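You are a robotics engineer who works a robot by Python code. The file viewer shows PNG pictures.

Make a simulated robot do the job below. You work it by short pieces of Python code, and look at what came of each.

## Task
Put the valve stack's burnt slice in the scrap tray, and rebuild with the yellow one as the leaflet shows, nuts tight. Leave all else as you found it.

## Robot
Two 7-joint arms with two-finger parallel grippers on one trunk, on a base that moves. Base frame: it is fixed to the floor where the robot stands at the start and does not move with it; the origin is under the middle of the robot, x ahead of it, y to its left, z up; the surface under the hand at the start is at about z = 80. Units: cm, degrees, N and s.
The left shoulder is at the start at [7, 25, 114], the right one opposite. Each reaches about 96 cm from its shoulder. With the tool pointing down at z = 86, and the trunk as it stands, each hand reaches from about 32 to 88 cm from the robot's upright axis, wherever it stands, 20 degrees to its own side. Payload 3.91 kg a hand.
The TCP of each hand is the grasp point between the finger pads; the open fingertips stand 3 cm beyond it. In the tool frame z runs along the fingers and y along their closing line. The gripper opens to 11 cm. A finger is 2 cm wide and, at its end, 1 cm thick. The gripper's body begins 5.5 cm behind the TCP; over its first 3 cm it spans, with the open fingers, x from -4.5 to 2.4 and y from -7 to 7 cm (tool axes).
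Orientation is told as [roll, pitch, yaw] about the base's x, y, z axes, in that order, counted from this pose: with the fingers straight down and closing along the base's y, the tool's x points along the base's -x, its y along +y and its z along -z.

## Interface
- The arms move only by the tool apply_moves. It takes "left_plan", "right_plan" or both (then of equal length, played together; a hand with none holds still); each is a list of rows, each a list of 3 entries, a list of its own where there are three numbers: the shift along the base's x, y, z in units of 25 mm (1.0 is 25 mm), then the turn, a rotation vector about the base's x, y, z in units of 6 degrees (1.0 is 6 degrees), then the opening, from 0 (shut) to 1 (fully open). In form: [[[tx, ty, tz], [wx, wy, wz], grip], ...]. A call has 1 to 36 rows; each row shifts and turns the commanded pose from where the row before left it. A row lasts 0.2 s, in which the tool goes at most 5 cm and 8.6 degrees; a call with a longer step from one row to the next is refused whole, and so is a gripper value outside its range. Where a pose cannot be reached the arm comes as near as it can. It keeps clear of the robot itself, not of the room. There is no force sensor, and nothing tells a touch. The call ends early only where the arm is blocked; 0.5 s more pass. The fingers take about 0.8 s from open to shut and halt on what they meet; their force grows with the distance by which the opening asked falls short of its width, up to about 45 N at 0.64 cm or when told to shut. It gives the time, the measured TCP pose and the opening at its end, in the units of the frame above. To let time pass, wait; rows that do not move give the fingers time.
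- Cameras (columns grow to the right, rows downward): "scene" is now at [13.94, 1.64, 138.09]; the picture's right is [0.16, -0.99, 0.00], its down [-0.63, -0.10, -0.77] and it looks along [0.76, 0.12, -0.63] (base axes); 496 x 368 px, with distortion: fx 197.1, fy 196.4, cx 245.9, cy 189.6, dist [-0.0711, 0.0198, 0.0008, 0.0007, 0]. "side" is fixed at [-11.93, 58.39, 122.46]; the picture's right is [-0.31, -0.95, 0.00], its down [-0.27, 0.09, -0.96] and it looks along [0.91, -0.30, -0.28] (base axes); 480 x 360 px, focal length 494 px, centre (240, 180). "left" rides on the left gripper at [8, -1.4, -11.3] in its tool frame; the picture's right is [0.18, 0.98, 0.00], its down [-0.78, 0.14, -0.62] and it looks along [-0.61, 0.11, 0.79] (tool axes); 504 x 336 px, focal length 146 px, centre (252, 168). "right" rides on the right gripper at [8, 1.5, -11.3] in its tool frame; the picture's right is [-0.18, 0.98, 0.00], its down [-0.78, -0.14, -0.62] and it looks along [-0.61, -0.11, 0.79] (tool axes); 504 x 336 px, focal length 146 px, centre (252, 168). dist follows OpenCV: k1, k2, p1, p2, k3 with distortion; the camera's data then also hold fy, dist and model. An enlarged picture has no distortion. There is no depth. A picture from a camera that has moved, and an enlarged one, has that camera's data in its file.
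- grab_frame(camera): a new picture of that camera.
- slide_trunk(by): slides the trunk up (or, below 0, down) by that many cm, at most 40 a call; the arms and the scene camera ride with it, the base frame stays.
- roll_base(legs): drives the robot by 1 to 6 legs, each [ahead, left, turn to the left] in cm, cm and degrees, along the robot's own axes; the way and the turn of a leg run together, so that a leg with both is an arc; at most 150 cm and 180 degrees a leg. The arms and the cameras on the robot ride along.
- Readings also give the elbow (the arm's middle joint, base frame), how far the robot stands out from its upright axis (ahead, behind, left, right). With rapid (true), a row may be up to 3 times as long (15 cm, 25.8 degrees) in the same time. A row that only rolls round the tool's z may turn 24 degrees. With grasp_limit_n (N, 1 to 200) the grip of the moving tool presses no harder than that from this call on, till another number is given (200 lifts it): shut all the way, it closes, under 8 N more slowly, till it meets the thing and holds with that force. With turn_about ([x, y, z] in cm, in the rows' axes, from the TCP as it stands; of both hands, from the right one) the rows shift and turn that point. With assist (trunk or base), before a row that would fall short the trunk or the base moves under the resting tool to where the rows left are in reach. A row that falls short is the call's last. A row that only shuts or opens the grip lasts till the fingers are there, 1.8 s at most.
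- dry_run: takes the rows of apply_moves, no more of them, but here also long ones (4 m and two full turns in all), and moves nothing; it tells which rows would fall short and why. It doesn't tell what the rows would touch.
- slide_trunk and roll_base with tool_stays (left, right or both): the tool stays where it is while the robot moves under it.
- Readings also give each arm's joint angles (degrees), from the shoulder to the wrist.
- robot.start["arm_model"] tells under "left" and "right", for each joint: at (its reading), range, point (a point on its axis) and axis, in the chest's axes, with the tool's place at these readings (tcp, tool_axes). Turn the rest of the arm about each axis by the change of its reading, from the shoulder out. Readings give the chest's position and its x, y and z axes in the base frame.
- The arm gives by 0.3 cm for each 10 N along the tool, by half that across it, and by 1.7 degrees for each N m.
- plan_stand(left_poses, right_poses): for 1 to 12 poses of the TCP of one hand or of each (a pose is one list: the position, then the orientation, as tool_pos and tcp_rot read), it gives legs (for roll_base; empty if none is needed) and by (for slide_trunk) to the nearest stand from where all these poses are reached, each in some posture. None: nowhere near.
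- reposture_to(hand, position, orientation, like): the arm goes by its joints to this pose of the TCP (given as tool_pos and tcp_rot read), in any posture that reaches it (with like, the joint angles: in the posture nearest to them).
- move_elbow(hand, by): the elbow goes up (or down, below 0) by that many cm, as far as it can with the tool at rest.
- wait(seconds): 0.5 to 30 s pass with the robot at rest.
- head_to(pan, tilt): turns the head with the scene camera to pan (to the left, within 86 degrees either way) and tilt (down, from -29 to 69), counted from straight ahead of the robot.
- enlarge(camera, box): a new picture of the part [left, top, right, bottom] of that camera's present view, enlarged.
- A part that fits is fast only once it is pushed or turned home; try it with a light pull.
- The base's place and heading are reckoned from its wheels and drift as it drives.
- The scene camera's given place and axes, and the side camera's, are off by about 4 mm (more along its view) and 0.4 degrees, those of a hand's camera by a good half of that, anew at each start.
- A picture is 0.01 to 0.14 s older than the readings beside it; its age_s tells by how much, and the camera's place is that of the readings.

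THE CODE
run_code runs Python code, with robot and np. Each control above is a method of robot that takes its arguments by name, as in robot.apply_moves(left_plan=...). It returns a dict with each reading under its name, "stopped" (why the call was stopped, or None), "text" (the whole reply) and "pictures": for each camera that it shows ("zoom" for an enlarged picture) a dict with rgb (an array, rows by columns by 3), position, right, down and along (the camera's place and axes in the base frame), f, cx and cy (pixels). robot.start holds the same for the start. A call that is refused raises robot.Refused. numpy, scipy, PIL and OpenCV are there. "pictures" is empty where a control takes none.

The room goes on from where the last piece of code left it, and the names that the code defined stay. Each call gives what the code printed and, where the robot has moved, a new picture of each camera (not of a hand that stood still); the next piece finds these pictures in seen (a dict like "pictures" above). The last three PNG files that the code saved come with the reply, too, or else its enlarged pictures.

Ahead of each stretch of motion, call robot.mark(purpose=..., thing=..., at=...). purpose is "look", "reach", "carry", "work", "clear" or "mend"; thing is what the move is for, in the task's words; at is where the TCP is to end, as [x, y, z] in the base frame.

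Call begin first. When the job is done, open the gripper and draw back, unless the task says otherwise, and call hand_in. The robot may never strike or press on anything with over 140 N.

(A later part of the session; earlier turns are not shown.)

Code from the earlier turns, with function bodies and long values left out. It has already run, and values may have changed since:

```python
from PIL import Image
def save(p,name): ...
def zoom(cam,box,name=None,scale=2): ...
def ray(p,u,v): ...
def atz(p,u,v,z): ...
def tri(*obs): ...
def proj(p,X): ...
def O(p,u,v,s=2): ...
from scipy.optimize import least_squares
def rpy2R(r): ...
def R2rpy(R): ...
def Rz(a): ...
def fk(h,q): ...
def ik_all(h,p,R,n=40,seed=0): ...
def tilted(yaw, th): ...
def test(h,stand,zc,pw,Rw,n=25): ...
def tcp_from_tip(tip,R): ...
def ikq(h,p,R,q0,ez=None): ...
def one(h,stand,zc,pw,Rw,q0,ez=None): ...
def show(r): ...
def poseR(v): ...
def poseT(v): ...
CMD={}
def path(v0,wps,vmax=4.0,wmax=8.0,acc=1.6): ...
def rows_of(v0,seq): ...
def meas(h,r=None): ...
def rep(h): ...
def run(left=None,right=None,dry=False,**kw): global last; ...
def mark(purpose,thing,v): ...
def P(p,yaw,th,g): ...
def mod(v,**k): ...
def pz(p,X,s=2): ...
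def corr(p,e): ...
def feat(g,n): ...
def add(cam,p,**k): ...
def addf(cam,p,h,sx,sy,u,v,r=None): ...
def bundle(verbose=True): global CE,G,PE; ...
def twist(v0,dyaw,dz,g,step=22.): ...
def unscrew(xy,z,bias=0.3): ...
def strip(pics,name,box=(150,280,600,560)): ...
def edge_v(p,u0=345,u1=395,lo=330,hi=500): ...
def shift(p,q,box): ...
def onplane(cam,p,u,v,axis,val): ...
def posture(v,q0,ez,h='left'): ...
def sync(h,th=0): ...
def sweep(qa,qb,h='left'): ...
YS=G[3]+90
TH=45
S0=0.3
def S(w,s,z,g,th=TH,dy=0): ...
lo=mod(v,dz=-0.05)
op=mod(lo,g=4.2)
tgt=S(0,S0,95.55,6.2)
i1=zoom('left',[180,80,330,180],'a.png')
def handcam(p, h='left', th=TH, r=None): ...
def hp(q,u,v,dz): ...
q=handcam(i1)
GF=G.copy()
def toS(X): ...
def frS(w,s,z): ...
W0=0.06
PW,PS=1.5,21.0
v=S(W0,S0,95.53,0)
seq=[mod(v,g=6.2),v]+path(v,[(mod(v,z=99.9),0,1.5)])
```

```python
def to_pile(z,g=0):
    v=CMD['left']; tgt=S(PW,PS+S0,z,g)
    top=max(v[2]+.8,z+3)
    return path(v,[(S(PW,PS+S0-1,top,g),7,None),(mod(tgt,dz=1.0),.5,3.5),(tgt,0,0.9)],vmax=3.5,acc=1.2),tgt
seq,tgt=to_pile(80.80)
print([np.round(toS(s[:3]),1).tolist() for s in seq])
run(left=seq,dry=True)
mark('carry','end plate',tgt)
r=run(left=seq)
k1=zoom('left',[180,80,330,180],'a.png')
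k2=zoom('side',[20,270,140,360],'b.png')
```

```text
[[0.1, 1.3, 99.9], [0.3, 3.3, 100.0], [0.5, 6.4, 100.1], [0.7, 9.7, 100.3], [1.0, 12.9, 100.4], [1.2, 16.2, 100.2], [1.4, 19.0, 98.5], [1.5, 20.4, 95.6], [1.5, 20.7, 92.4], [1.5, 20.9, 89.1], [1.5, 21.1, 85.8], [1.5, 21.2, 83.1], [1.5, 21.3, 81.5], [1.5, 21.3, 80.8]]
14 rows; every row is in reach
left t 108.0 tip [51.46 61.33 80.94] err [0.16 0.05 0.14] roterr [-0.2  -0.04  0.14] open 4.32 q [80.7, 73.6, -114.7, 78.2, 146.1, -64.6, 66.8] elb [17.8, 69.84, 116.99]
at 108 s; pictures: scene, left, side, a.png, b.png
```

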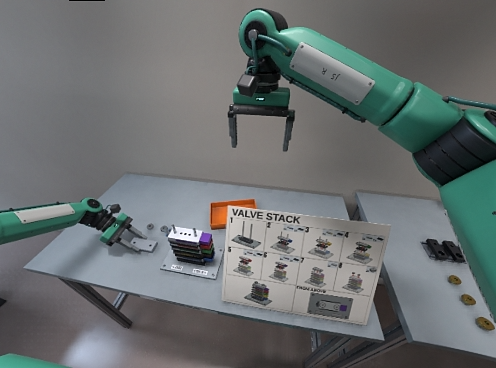

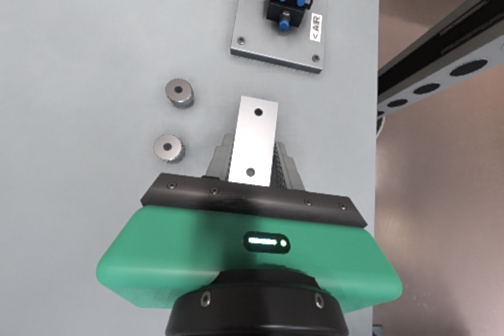

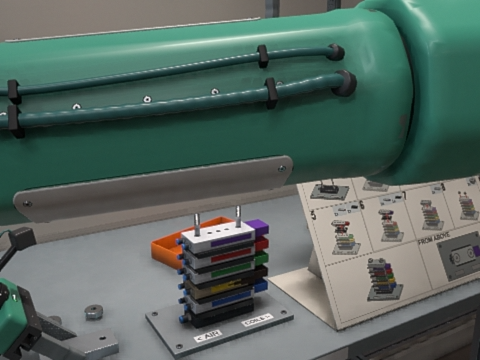

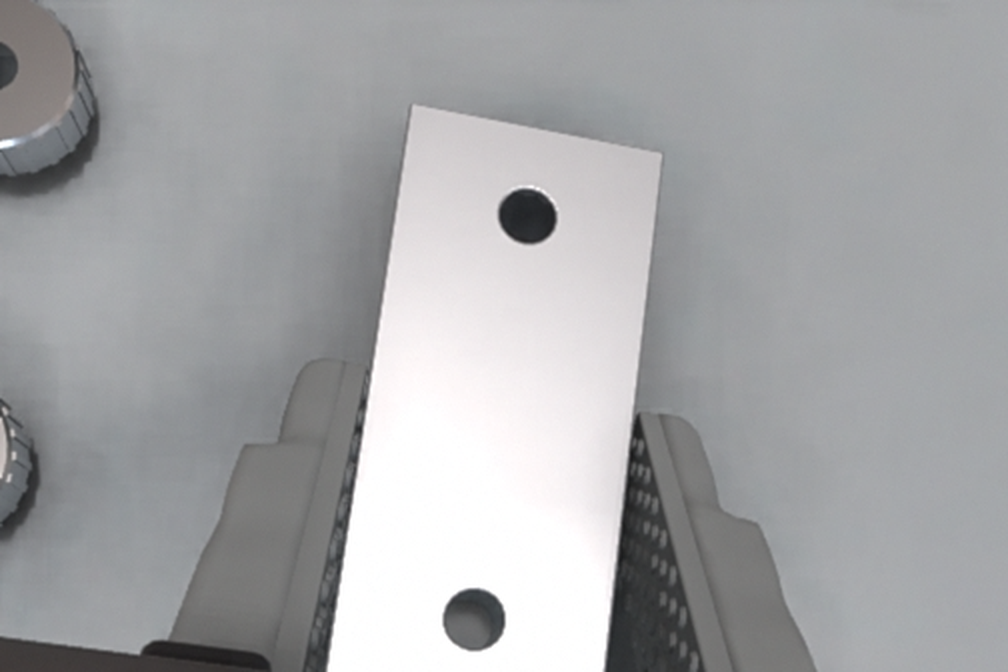

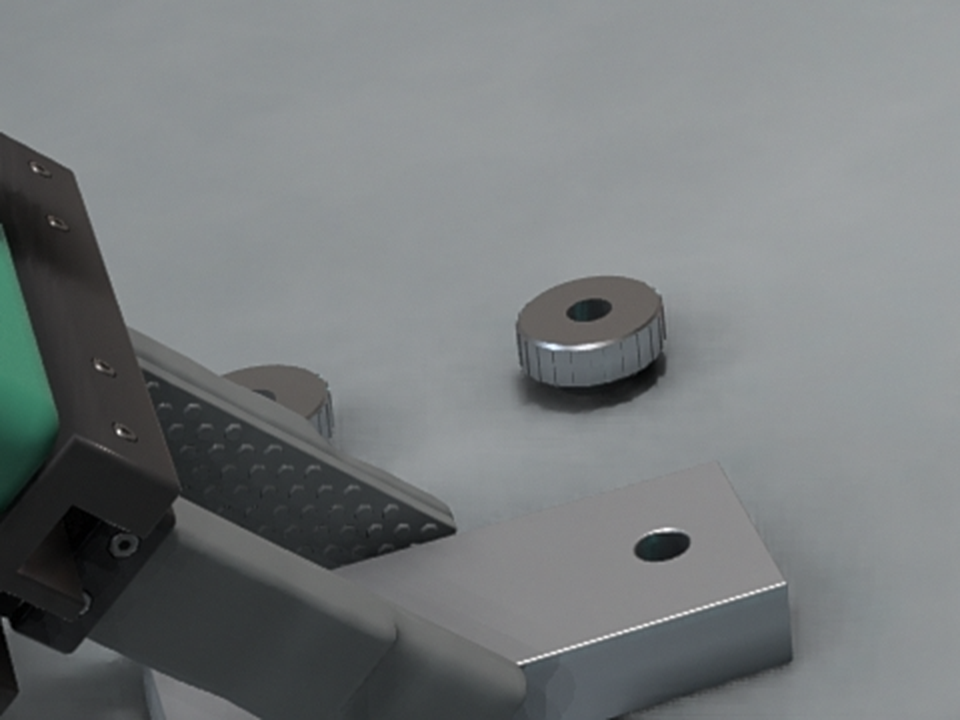

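```python
def release(g=7.0,box=[180,80,330,180]):
    r=run(left=[mod(CMD['left'],g=g)]); return zoom('left',box)
def to_stack_open(z,g=7.0):
    v=CMD['left']; tgt=S(W0,S0,z,g); sv=toS(v[:3])
    top=max(z+4,v[2]+5)
    return path(v,[(S(sv[0],sv[1]+.5,v[2]+3.5,g),1.5,2.5),(S(W0+.2,11,top,g),3,None),(S(W0,S0+3,z+2,g),1.5,None),(tgt,0,1.5)]),tgt
mark('clear','end plate',CMD['left'])
k3=release()
print(shift(k1,k3,(480,160,580,260)))
seq,tgt=to_stack_open(92.0)
print([np.round(toS(s[:3]),1).tolist() for s in seq])
mark('reach','purple slice with its gasket',tgt)
r=run(left=seq)
l1=zoom('left',[180,70,330,190],'a.png')
l2=zoom('side',[160,195,280,285],'b.png')
Image.fromarray(k3['rgb']).save('c.png')
```

```text
left t 108.6 tip [51.49 61.3  80.89] err [0.19 0.02 0.09] roterr [-0.29 -0.06  0.14] open 7.01 q [80.5, 73.5, -114.7, 78.1, 146.2, -64.7, 66.7] elb [17.8, 69.84, 116.99] 
(2, 1, 1.0)
[[1.5, 21.5, 81.9], [1.5, 21.4, 84.4], [1.2, 19.2, 87.2], [0.9, 16.7, 89.9], [0.6, 14.1, 92.6], [0.3, 11.4, 95.0], [0.2, 7.8, 95.2], [0.1, 4.4, 94.3], [0.1, 2.3, 93.3], [0.1, 1.1, 92.5], [0.1, 0.3, 92.0]]
left t 111.2 tip [54.07 40.53 92.31] err [-0.03  0.12  0.31] roterr [-0.21  0.03  0.07] open 7.01 q [93.0, 72.5, -112.6, 111.3, 129.7, -49.3, 105.0] elb [18.48, 69.9, 119.98]
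at 111 s; pictures: scene, left, side, a.png, b.png, c.png
```

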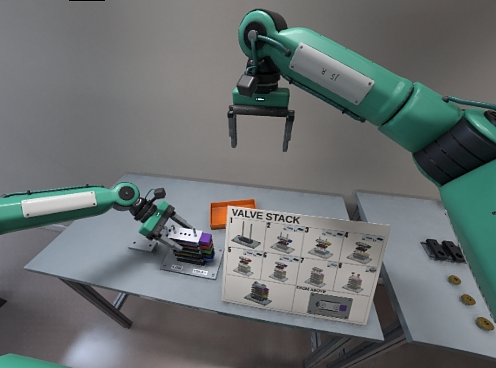

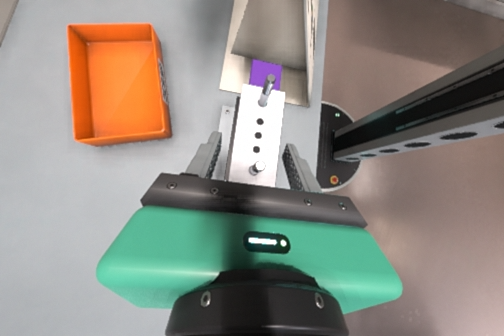

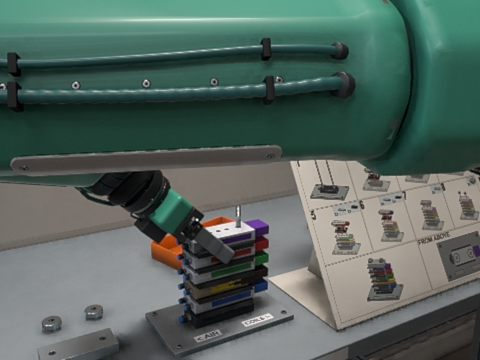

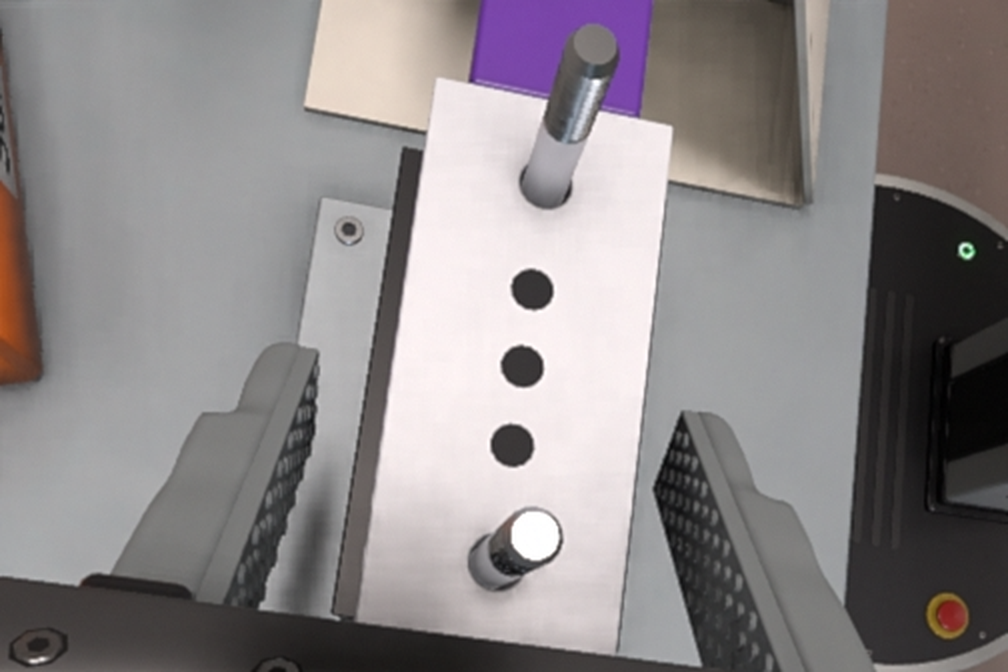

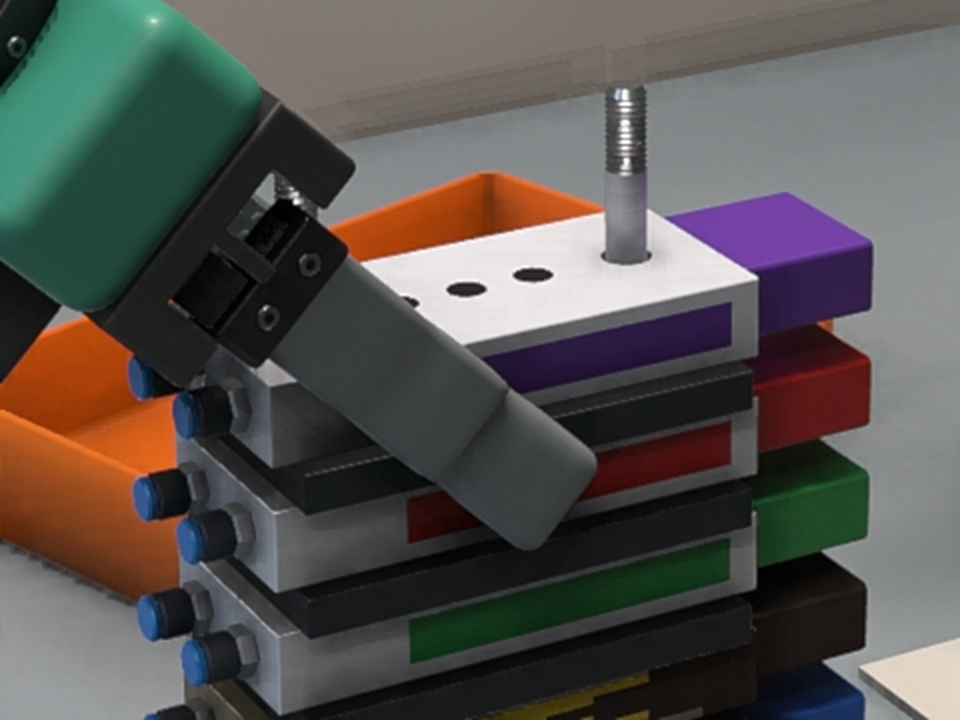

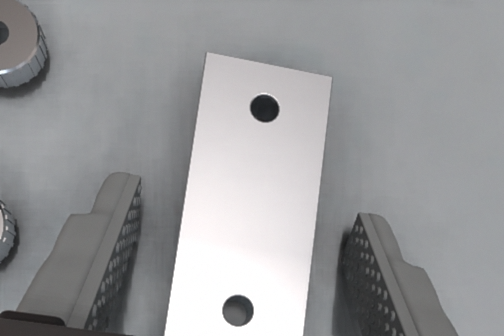

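```python
KP={'rodL':[0,3.41,98.01],'rodR':[0,-3.41,98.01],'sBR':[4.8,-8.8,81.0],'sFR':[-4.8,-8.8,81.0],'sBL':[4.8,8.83,81.0],'sFL':[-4.8,8.83,81.0]}
def locate(q,obs,x0):
    def f(x):
        out=[]
        for n,(u,v) in obs:
            X=np.array(KP[n] if isinstance(n,str) else n,float); Y=Rz(x[3]).T@(X-x[:3]); out+=list(pz(q,Y)-[u,v])
        return np.r_[out,(x[:3]-x0)/.3,x[3]/.3]
    s=least_squares(f,np.r_[x0,0]); print('hand at',s.x,'res',np.round(s.fun[:-4],1)); return s.x
q=handcam(l1); x0=toS(meas('left')[0]); print(x0)
x=locate(q,[('rodR',(594,45)),('rodL',(536,536)),('sBR',(348,229))],x0)
for u,v in [(546,186),(532,289),(522,366),(512,445),(496,561),(437,78),(673,127)]: print(hp(q,u,v,94.53-x[2]))
for u,v in [(403,148),(334,612)]: print('gasket',hp(q,u,v,92.94-x[2]))
```

```text
[ 0.05  0.42 92.31]
hand at [ 0.05  0.37 92.43 -0.51] res [-0.2 -0.2 -0.2  0.2  1.1 -0.3]
[-0.05 -3.76  2.1 ]
[-0.05 -1.81  2.1 ]
[-0.05 -0.4   2.1 ]
[-0.06  1.02  2.1 ]
[-0.05  3.03  2.1 ]
[ 2.14 -5.37  2.1 ]
[-2.24 -5.39  2.1 ]
gasket [ 2.64 -4.93  0.51]
gasket [2.57 4.21 0.51]
at 111 s; pictures: none, as the robot has not moved
```

```python
BOX=[180,70,330,190]
v=mod(CMD['left'],dz=-0.2)
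mark('carry','purple slice with its gasket',S(PW,PS+S0,81.4,0))
r=run(left=[v,mod(v,g=0)]); zg={'purple':meas('left')[0][2]}; print(toS(meas('left')[0]))
m0=zoom('left',BOX,'c.png')
v=CMD['left']
r=run(left=path(v,[(mod(v,z=98.7),0,1.4)],acc=1.0))
m1=zoom('left',BOX,'a.png')
m2=zoom('side',[160,160,280,250],'b.png')
```

```text
left t 112.2 tip [54.06 40.52 91.92] err [-0.04  0.11  0.12] roterr [-0.24  0.17  0.03] open 5.29 q [92.8, 72.3, -112.6, 111.2, 129.6, -49.1, 105.1] elb [18.94, 69.93, 119.95] 
[ 0.04  0.41 91.92]
left t 113.8 tip [54.   40.48 98.93] err [-0.1   0.06  0.23] roterr [-0.16  0.26  0.16] open 5.29 q [99.1, 74.4, -109.3, 113.6, 130.0, -55.7, 111.5] elb [17.27, 70.05, 121.5]
at 114 s; pictures: scene, left, side, c.png, a.png, b.png
```

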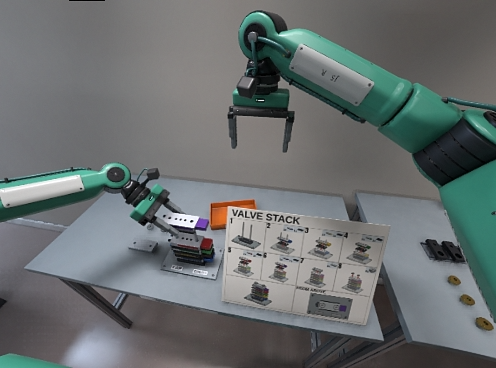

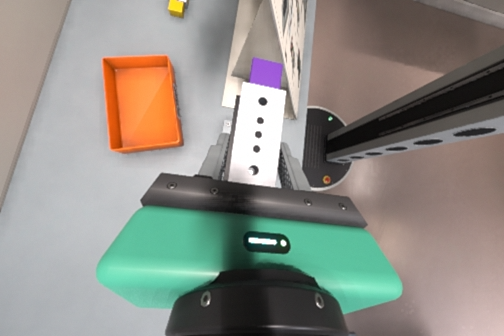

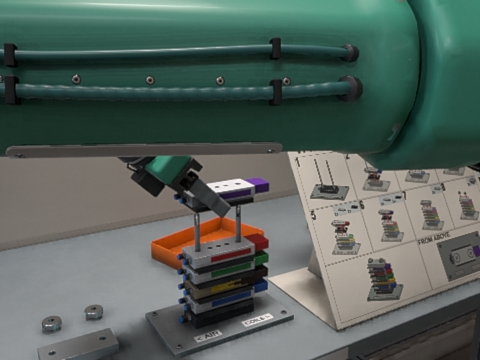

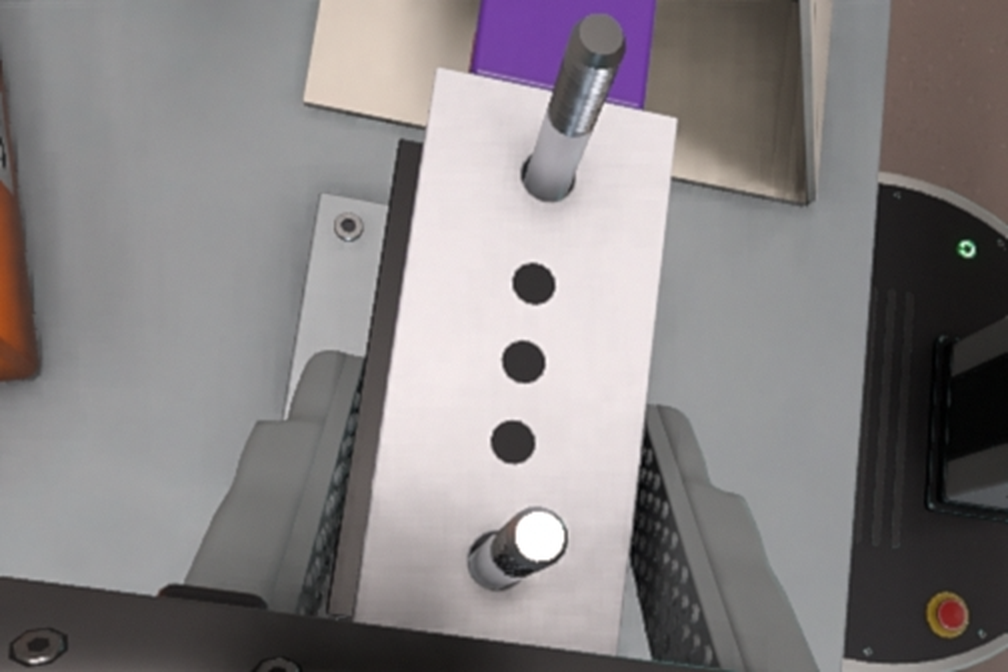

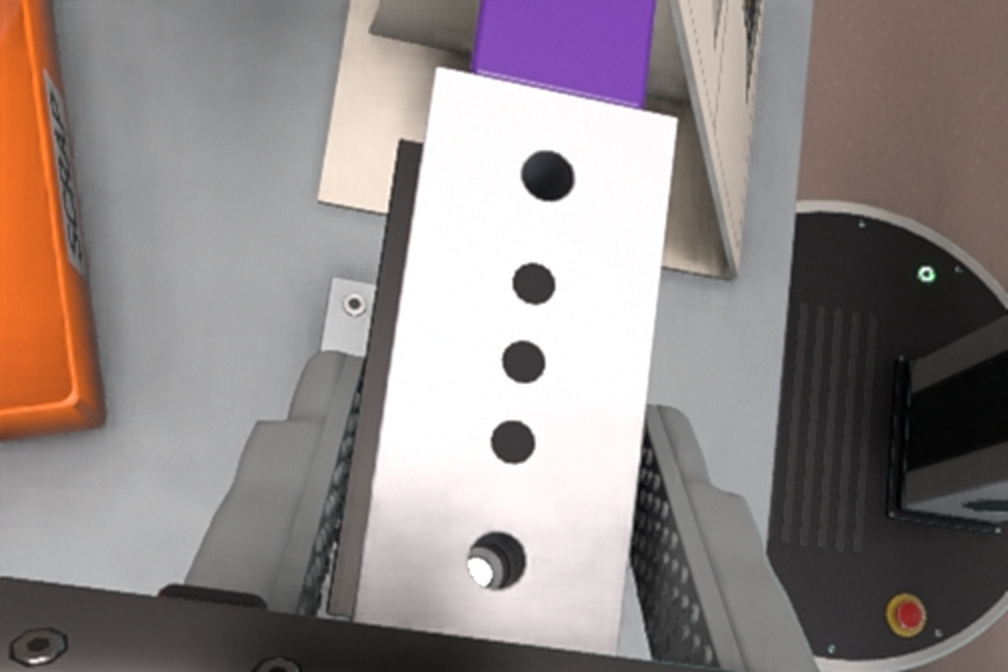

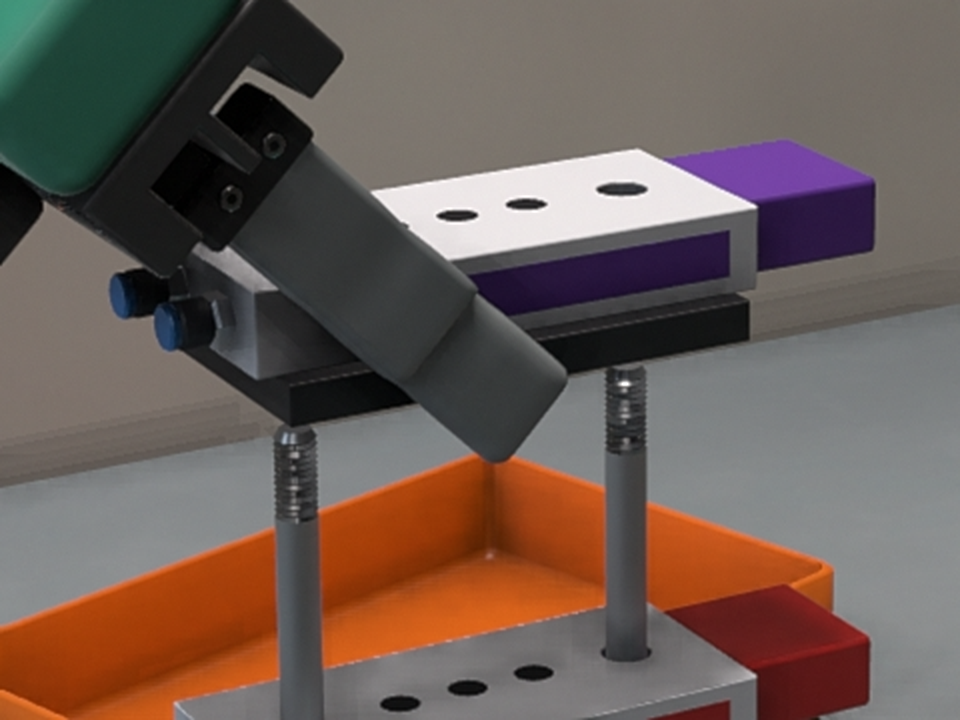

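```python
def to_pile(z,g=0):
    v=CMD['left']; tgt=S(PW,PS+S0,z,g)
    top=max(v[2]+.8,z+3)
    return path(v,[(S(PW,PS+S0,top,g),8,None),(mod(tgt,dz=1.0),.5,3.2),(tgt,0,0.7)],vmax=3.2,acc=1.0),tgt
PILE={'plate':80.80,'purple':81.17}
seq,tgt=to_pile(PILE['purple'])
r=run(left=seq)
m3=zoom('left',BOX,'a.png')
m4=zoom('side',[20,270,140,360],'b.png')
print(shift(m1,m3,(480,160,580,400)))
```

```text
left t 117.2 tip [51.28 61.18 81.15] err [-0.02 -0.1  -0.02] roterr [-0.16  0.26  0.16] open 5.29 q [83.1, 73.7, -117.2, 79.0, 146.4, -64.5, 67.1] elb [17.36, 70.3, 117.36] 
(-2, -2, 1.0)
at 117 s; pictures: scene, left, side, a.png, b.png
```

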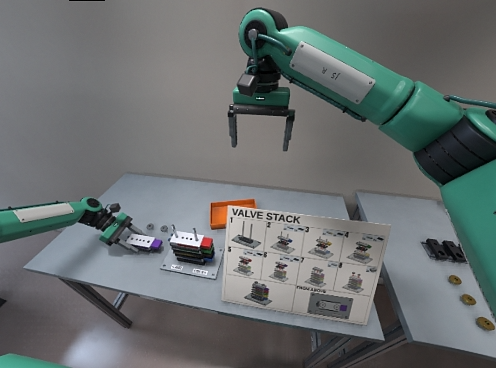

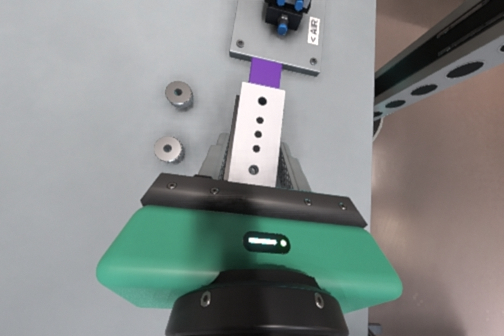

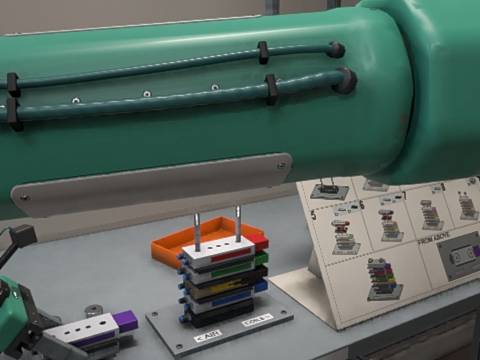

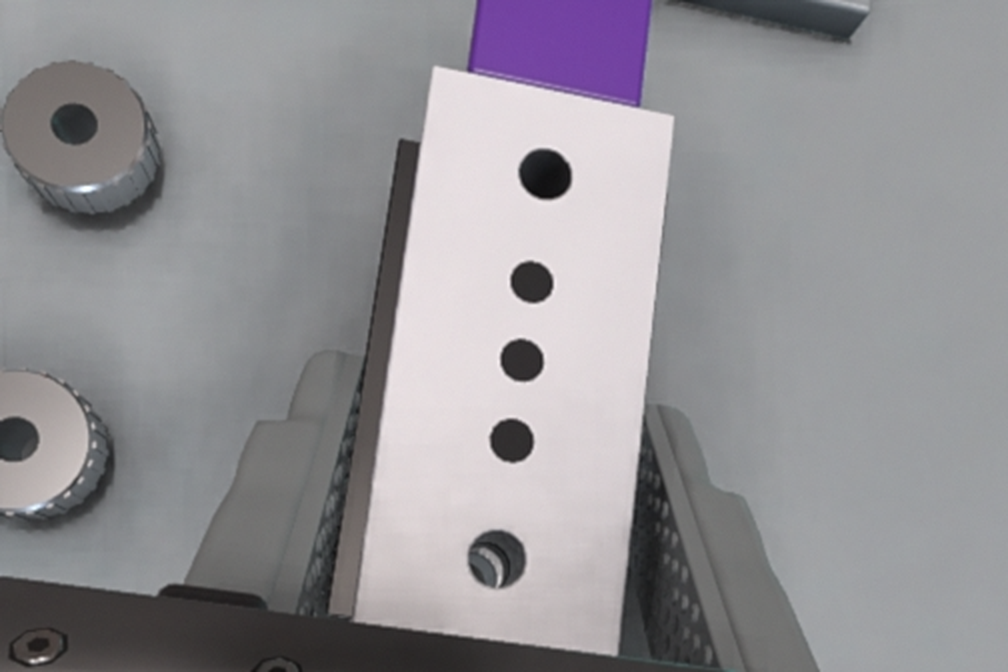

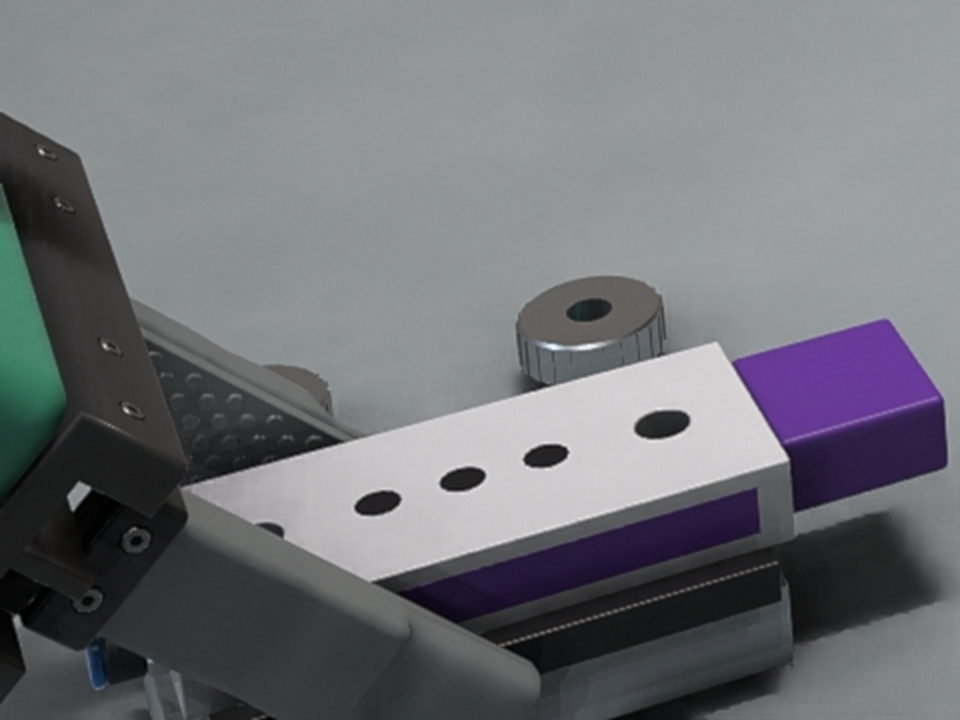

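```python
mark('clear','purple slice with its gasket',CMD['left'])
REL={}
REL['purple']=release(box=BOX); print(shift(m3,REL['purple'],(480,160,580,400)))
seq,tgt=to_stack_open(89.42)
print([np.round(toS(s[:3]),1).tolist() for s in seq])
mark('reach','red slice with its gasket',tgt)
r=run(left=seq)
l1=zoom('left',[180,55,330,190],'a.png')
l2=zoom('side',[160,200,280,290],'b.png')
Image.fromarray(REL['purple']['rgb']).resize((1008,672),Image.LANCZOS).save('c.png')
```

```text
left t 117.9 tip [51.33 61.21 81.19] err [ 0.03 -0.07  0.02] roterr [-0.07 -0.16 -0.11] open 7.0 q [83.0, 74.0, -117.1, 79.2, 146.4, -64.1, 66.8] elb [17.16, 70.11, 117.44] 
(3, 2, 1.0)
[[1.5, 21.5, 82.4], [1.4, 21.2, 85.0], [1.1, 18.3, 87.5], [0.8, 15.3, 89.9], [0.4, 12.2, 92.3], [0.2, 8.5, 92.7], [0.1, 4.8, 91.8], [0.1, 2.4, 90.8], [0.1, 1.1, 90.0], [0.1, 0.3, 89.4]]
left t 120.3 tip [54.07 40.47 89.55] err [-0.03  0.06  0.13] roterr [ 0.1   0.02 -0.06] open 7.0 q [92.6, 70.9, -116.2, 109.9, 130.7, -46.2, 101.8] elb [19.75, 69.67, 119.83]
at 120 s; pictures: scene, left, side, a.png, b.png, c.png
```

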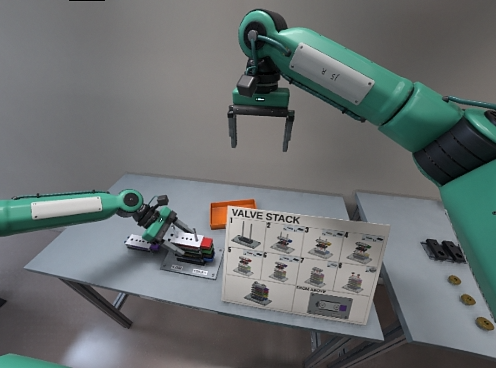

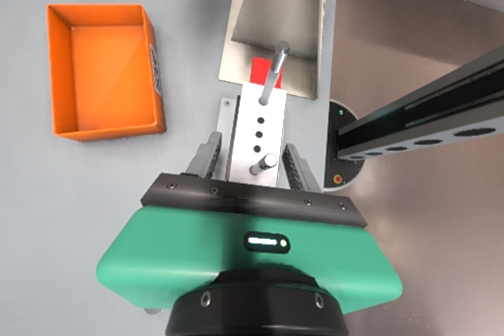

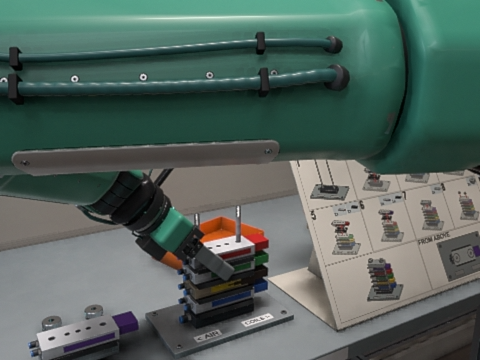

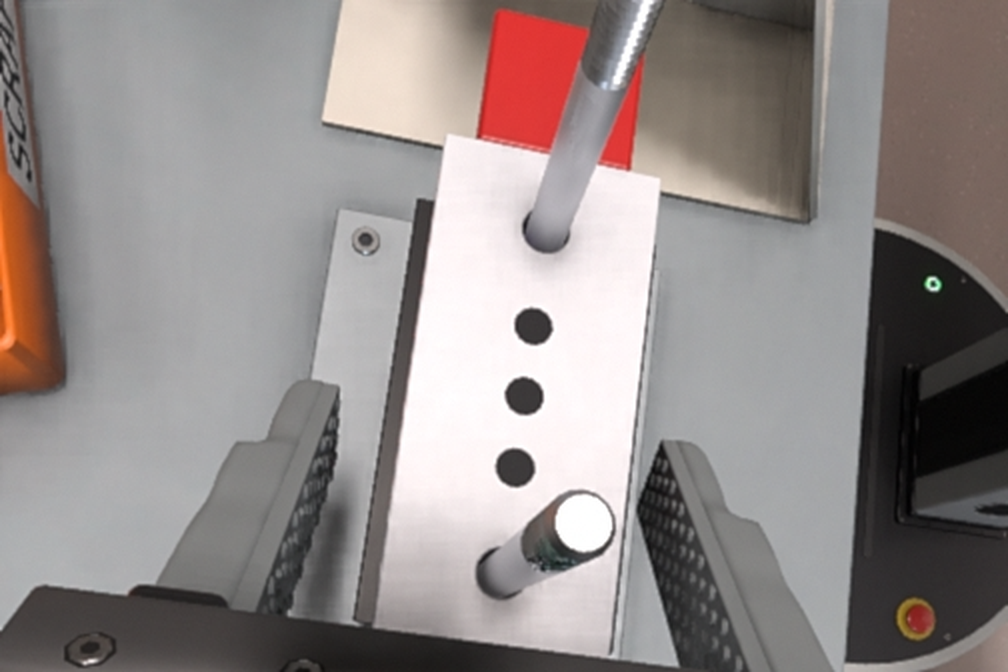

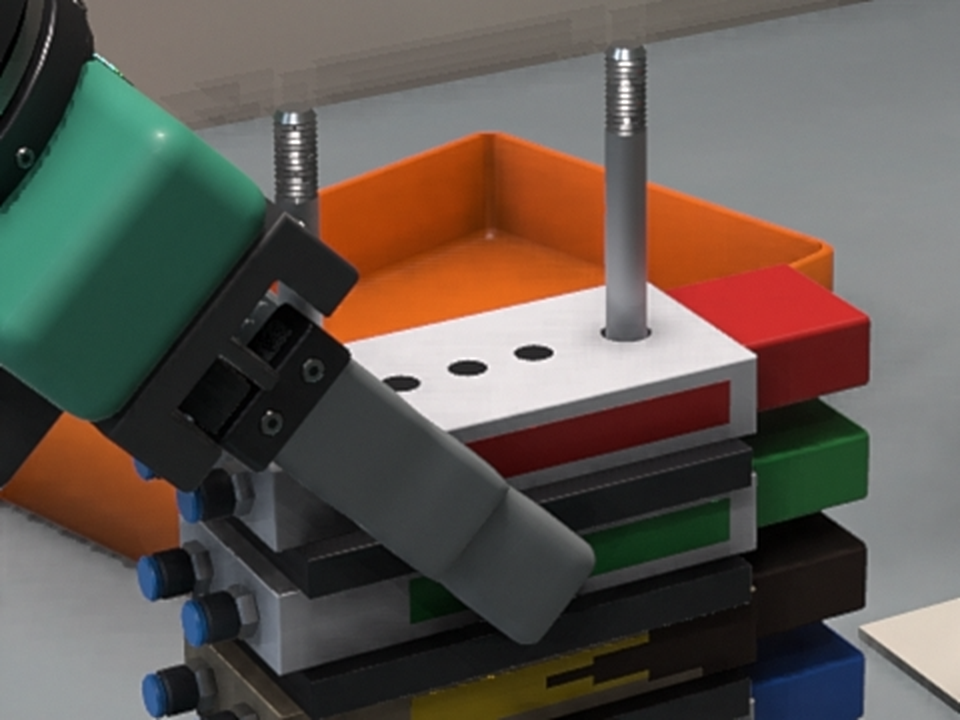

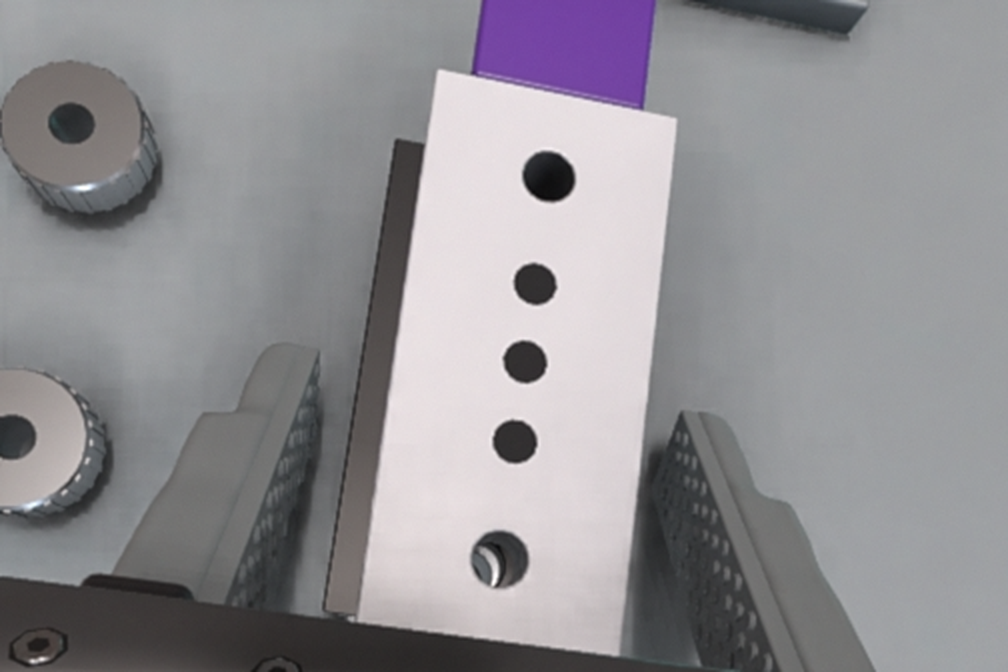

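```python
q=handcam(l1); x0=toS(meas('left')[0]); print(x0)
for u,v in [(546,230),(533,326),(524,396),(515,467),(501,574),(446,133),(661,177)]: print(hp(q,u,v,92.14-x0[2]))
for u,v in [(416,199),(354,619)]: print('gasket',hp(q,u,v,90.55-x0[2]))
def grip(F=25):
    v=mod(CMD['left'],g=0)
    run(left=[v],grasp_limit_n=6); print(toS(meas('left')[0]))
    return zoom('left',BOX)
mark('carry','red slice with its gasket',S(PW,PS+S0,83.6,0))
m0=grip()
v=CMD['left']
r=run(left=[v]+path(v,[(mod(v,z=98.8),0,1.5)],acc=0.8),grasp_limit_n=25)
m1=zoom('left',BOX,'a.png')
m2=zoom('side',[160,160,280,250],'b.png')
Image.fromarray(m0['rgb']).resize((1008,672),Image.LANCZOS).save('c.png')
```

```text
[ 0.05  0.36 89.55]
[ 0.   -3.94  2.59]
[ 0.01 -1.93  2.59]
[ 0.   -0.5   2.59]
[-0.    0.9   2.59]
[-0.01  2.96  2.59]
[ 2.22 -5.54  2.59]
[-2.2  -5.57  2.59]
gasket [ 2.71 -5.06  1.  ]
gasket [2.63 4.12 1.  ]
left t 122.1 tip [54.12 40.47 89.51] err [0.02 0.06 0.09] roterr [-0.29 -0.06  0.04] open 5.39 q [92.2, 71.1, -115.9, 109.8, 131.0, -46.3, 101.3] elb [19.57, 70.09, 119.46] 
[ 0.09  0.35 89.51]
left t 124.2 tip [54.06 40.43 98.98] err [-0.04  0.02  0.18] roterr [-0.01  0.07  0.07] open 5.37 q [104.0, 74.1, -114.1, 113.9, 131.3, -55.0, 111.1] elb [17.43, 70.08, 121.99]
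at 124 s; pictures: scene, left, side, a.png, b.png, c.png
```

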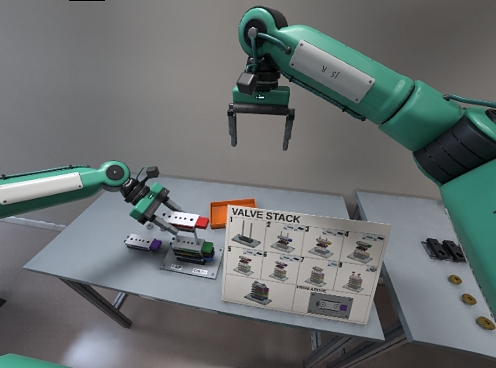

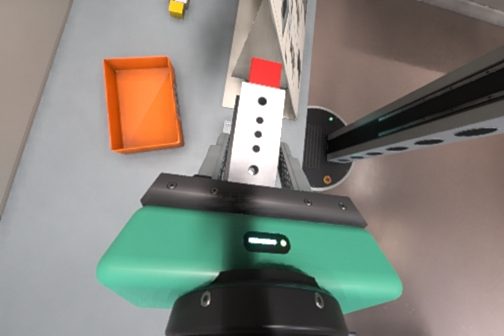

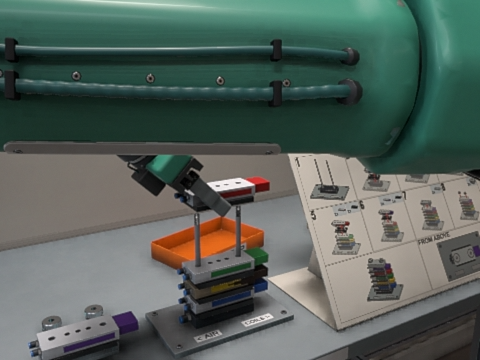

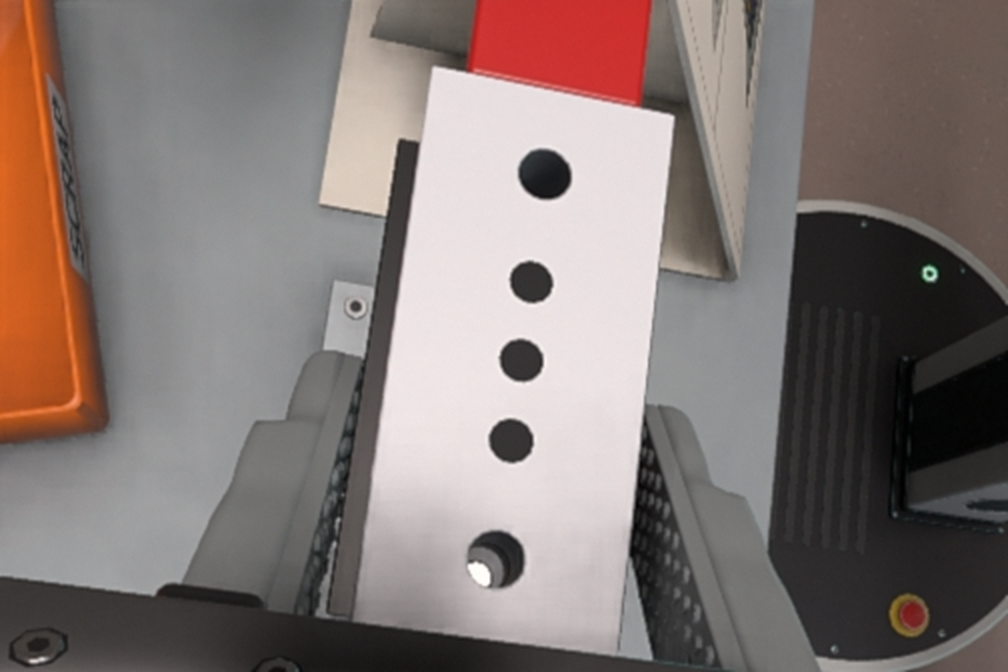

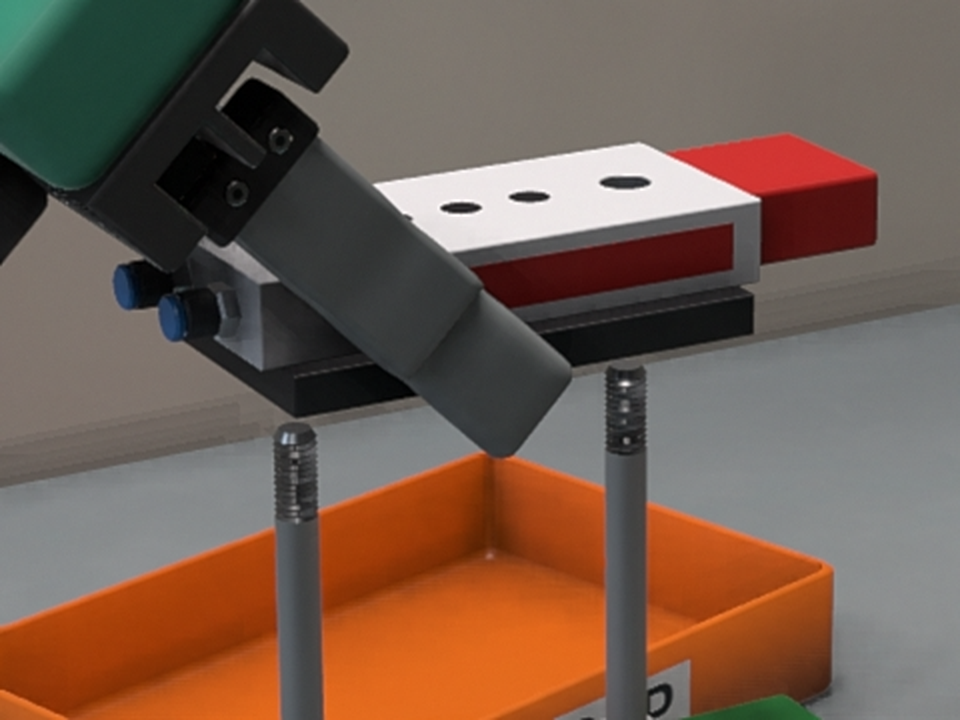

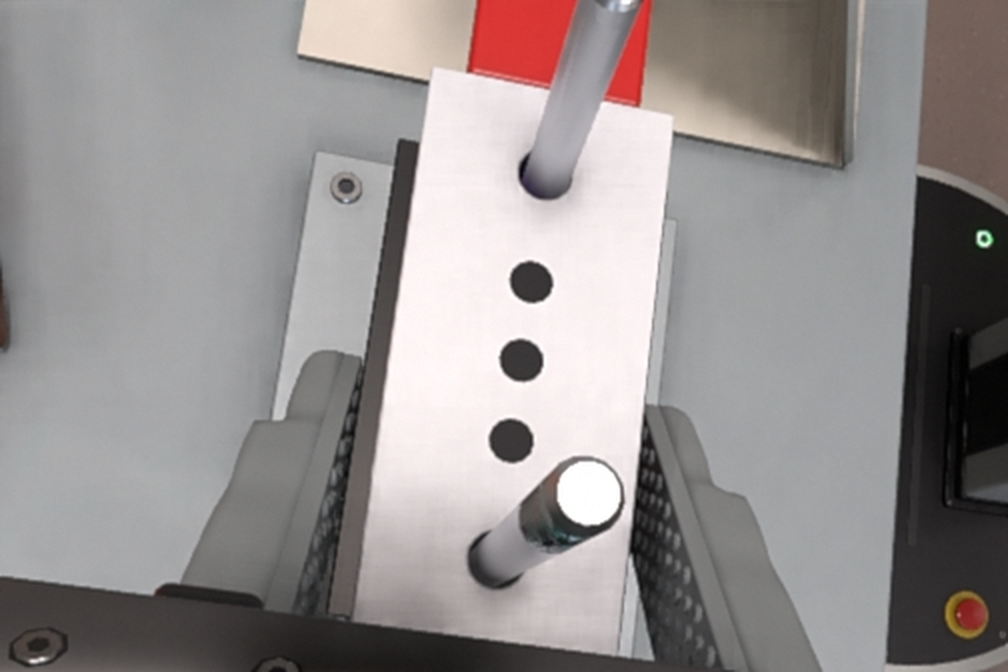

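```python
PILE['red']=83.56
seq,tgt=to_pile(PILE['red'])
r=run(left=seq)
m3=zoom('left',BOX,'a.png')
print(shift(m1,m3,(480,160,580,400)))
def release(g=7.0,box=BOX):
    v=CMD['left']
    run(left=[v,v],grasp_limit_n=2)
    run(left=[mod(v,g=g)]); return zoom('left',box)
mark('clear','red slice with its gasket',CMD['left'])
REL['red']=release(); print(shift(m3,REL['red'],(480,160,580,400)))
Image.fromarray(REL['red']['rgb']).resize((1008,672),Image.LANCZOS).save('c.png')
m4=zoom('side',[20,270,140,360],'b.png')
```

```text
left t 127.5 tip [51.25 61.3  83.6 ] err [-0.05  0.02  0.04] roterr [-0.34  0.15 -0.07] open 5.31 q [85.9, 75.4, -116.8, 80.6, 144.9, -66.4, 69.6] elb [16.77, 70.11, 118.11] 
(-1, 0, 1.0)
left t 128.0 tip [51.36 61.33 83.73] err [0.06 0.05 0.17] roterr [-0.07 -0.16  0.09] open 5.39 q [85.9, 75.5, -116.7, 80.9, 144.7, -66.0, 69.6] elb [16.32, 70.27, 118.11] 
left t 128.6 tip [51.39 61.48 83.77] err [0.09 0.2  0.21] roterr [-0.18 -0.11  0.02] open 6.97 q [85.9, 75.4, -116.7, 80.8, 144.7, -66.1, 69.6] elb [16.32, 70.27, 118.11] 
(-1, 11, 1.0)
at 129 s; pictures: scene, left, side, a.png, c.png, b.png
```

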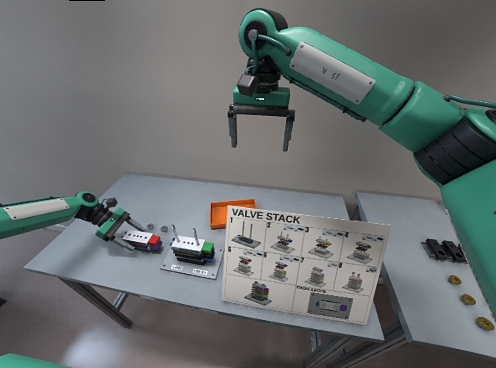

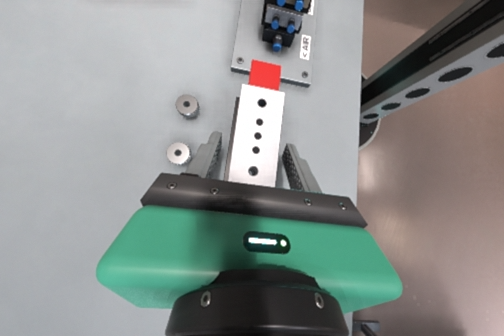

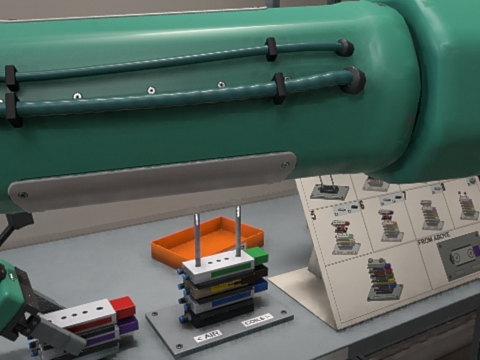

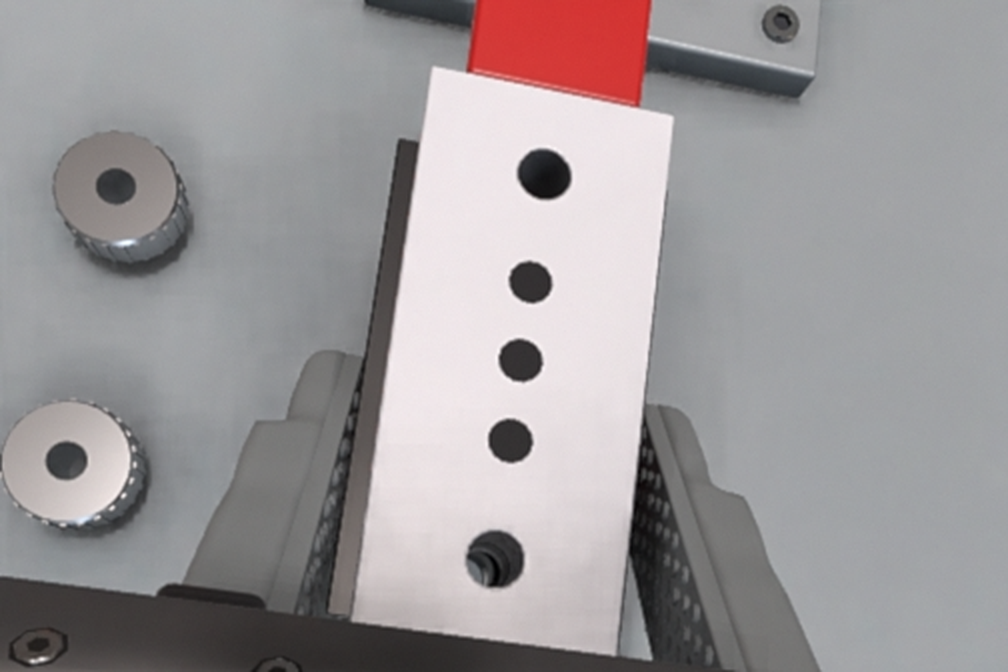

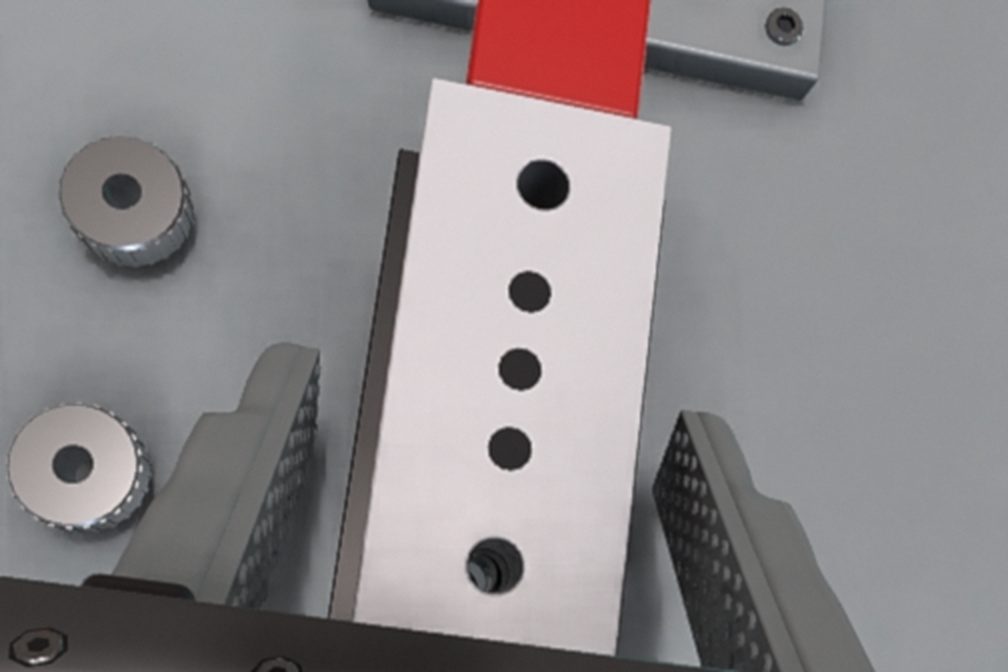

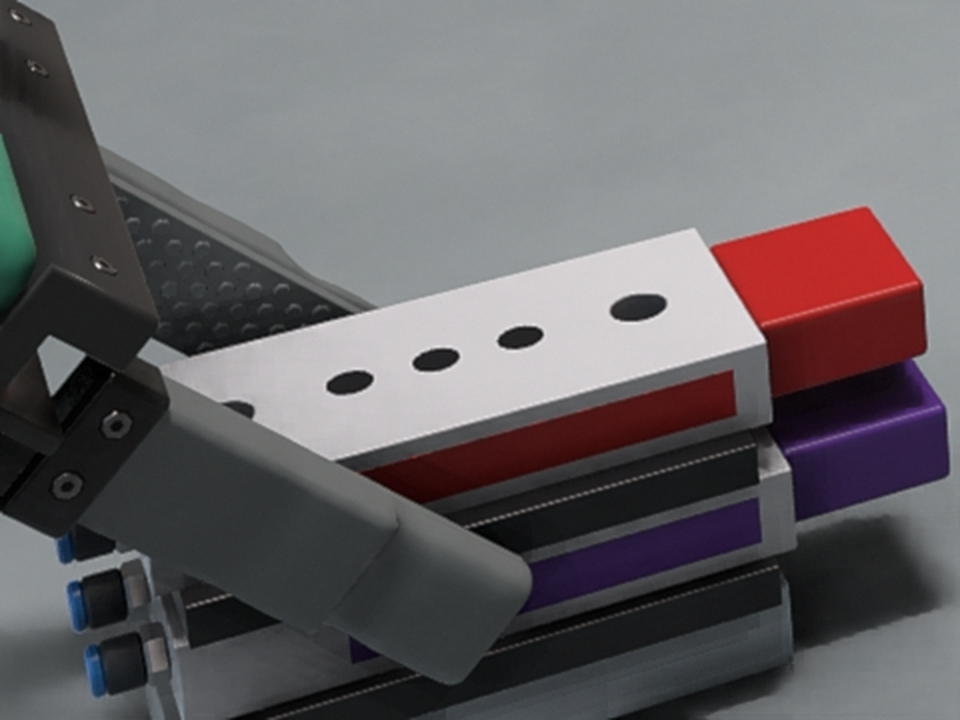

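```python
def to_stack_open(z,g=7.0,s0=S0):
    v=CMD['left']; tgt=S(W0,s0,z,g); sv=toS(v[:3])
    top=max(z+4,v[2]+5.5)
    return path(v,[(S(sv[0],sv[1]+.3,v[2]+4.5,g),1.5,2.5),(S(W0+.2,10,top,g),3,None),(S(W0,s0+3,z+2.5,g),1.5,None),(tgt,0,1.5)]),tgt
seq,tgt=to_stack_open(87.04)
print([np.round(toS(s[:3]),1).tolist() for s in seq])
mark('reach','green slice with its gasket',tgt)
r=run(left=seq)
l1=zoom('left',BOX,'a.png')
l2=zoom('side',[150,200,290,305],'b.png')
l3=zoom('scene',[125,195,225,270],'c.png')
```

```text
[[1.5, 21.4, 84.8], [1.5, 21.5, 87.1], [1.2, 18.7, 88.8], [0.8, 15.0, 89.7], [0.4, 11.3, 90.6], [0.2, 7.5, 90.5], [0.1, 4.1, 89.7], [0.1, 2.2, 88.6], [0.1, 1.1, 87.7], [0.1, 0.3, 87.0]]
left t 131.1 tip [53.98 40.5  87.16] err [-0.12  0.09  0.12] roterr [-0.01  0.07 -0.03] open 6.97 q [91.2, 69.6, -118.1, 108.5, 132.0, -43.9, 98.7] elb [20.62, 69.75, 119.33]
at 131 s; pictures: scene, left, side, a.png, b.png, c.png
```

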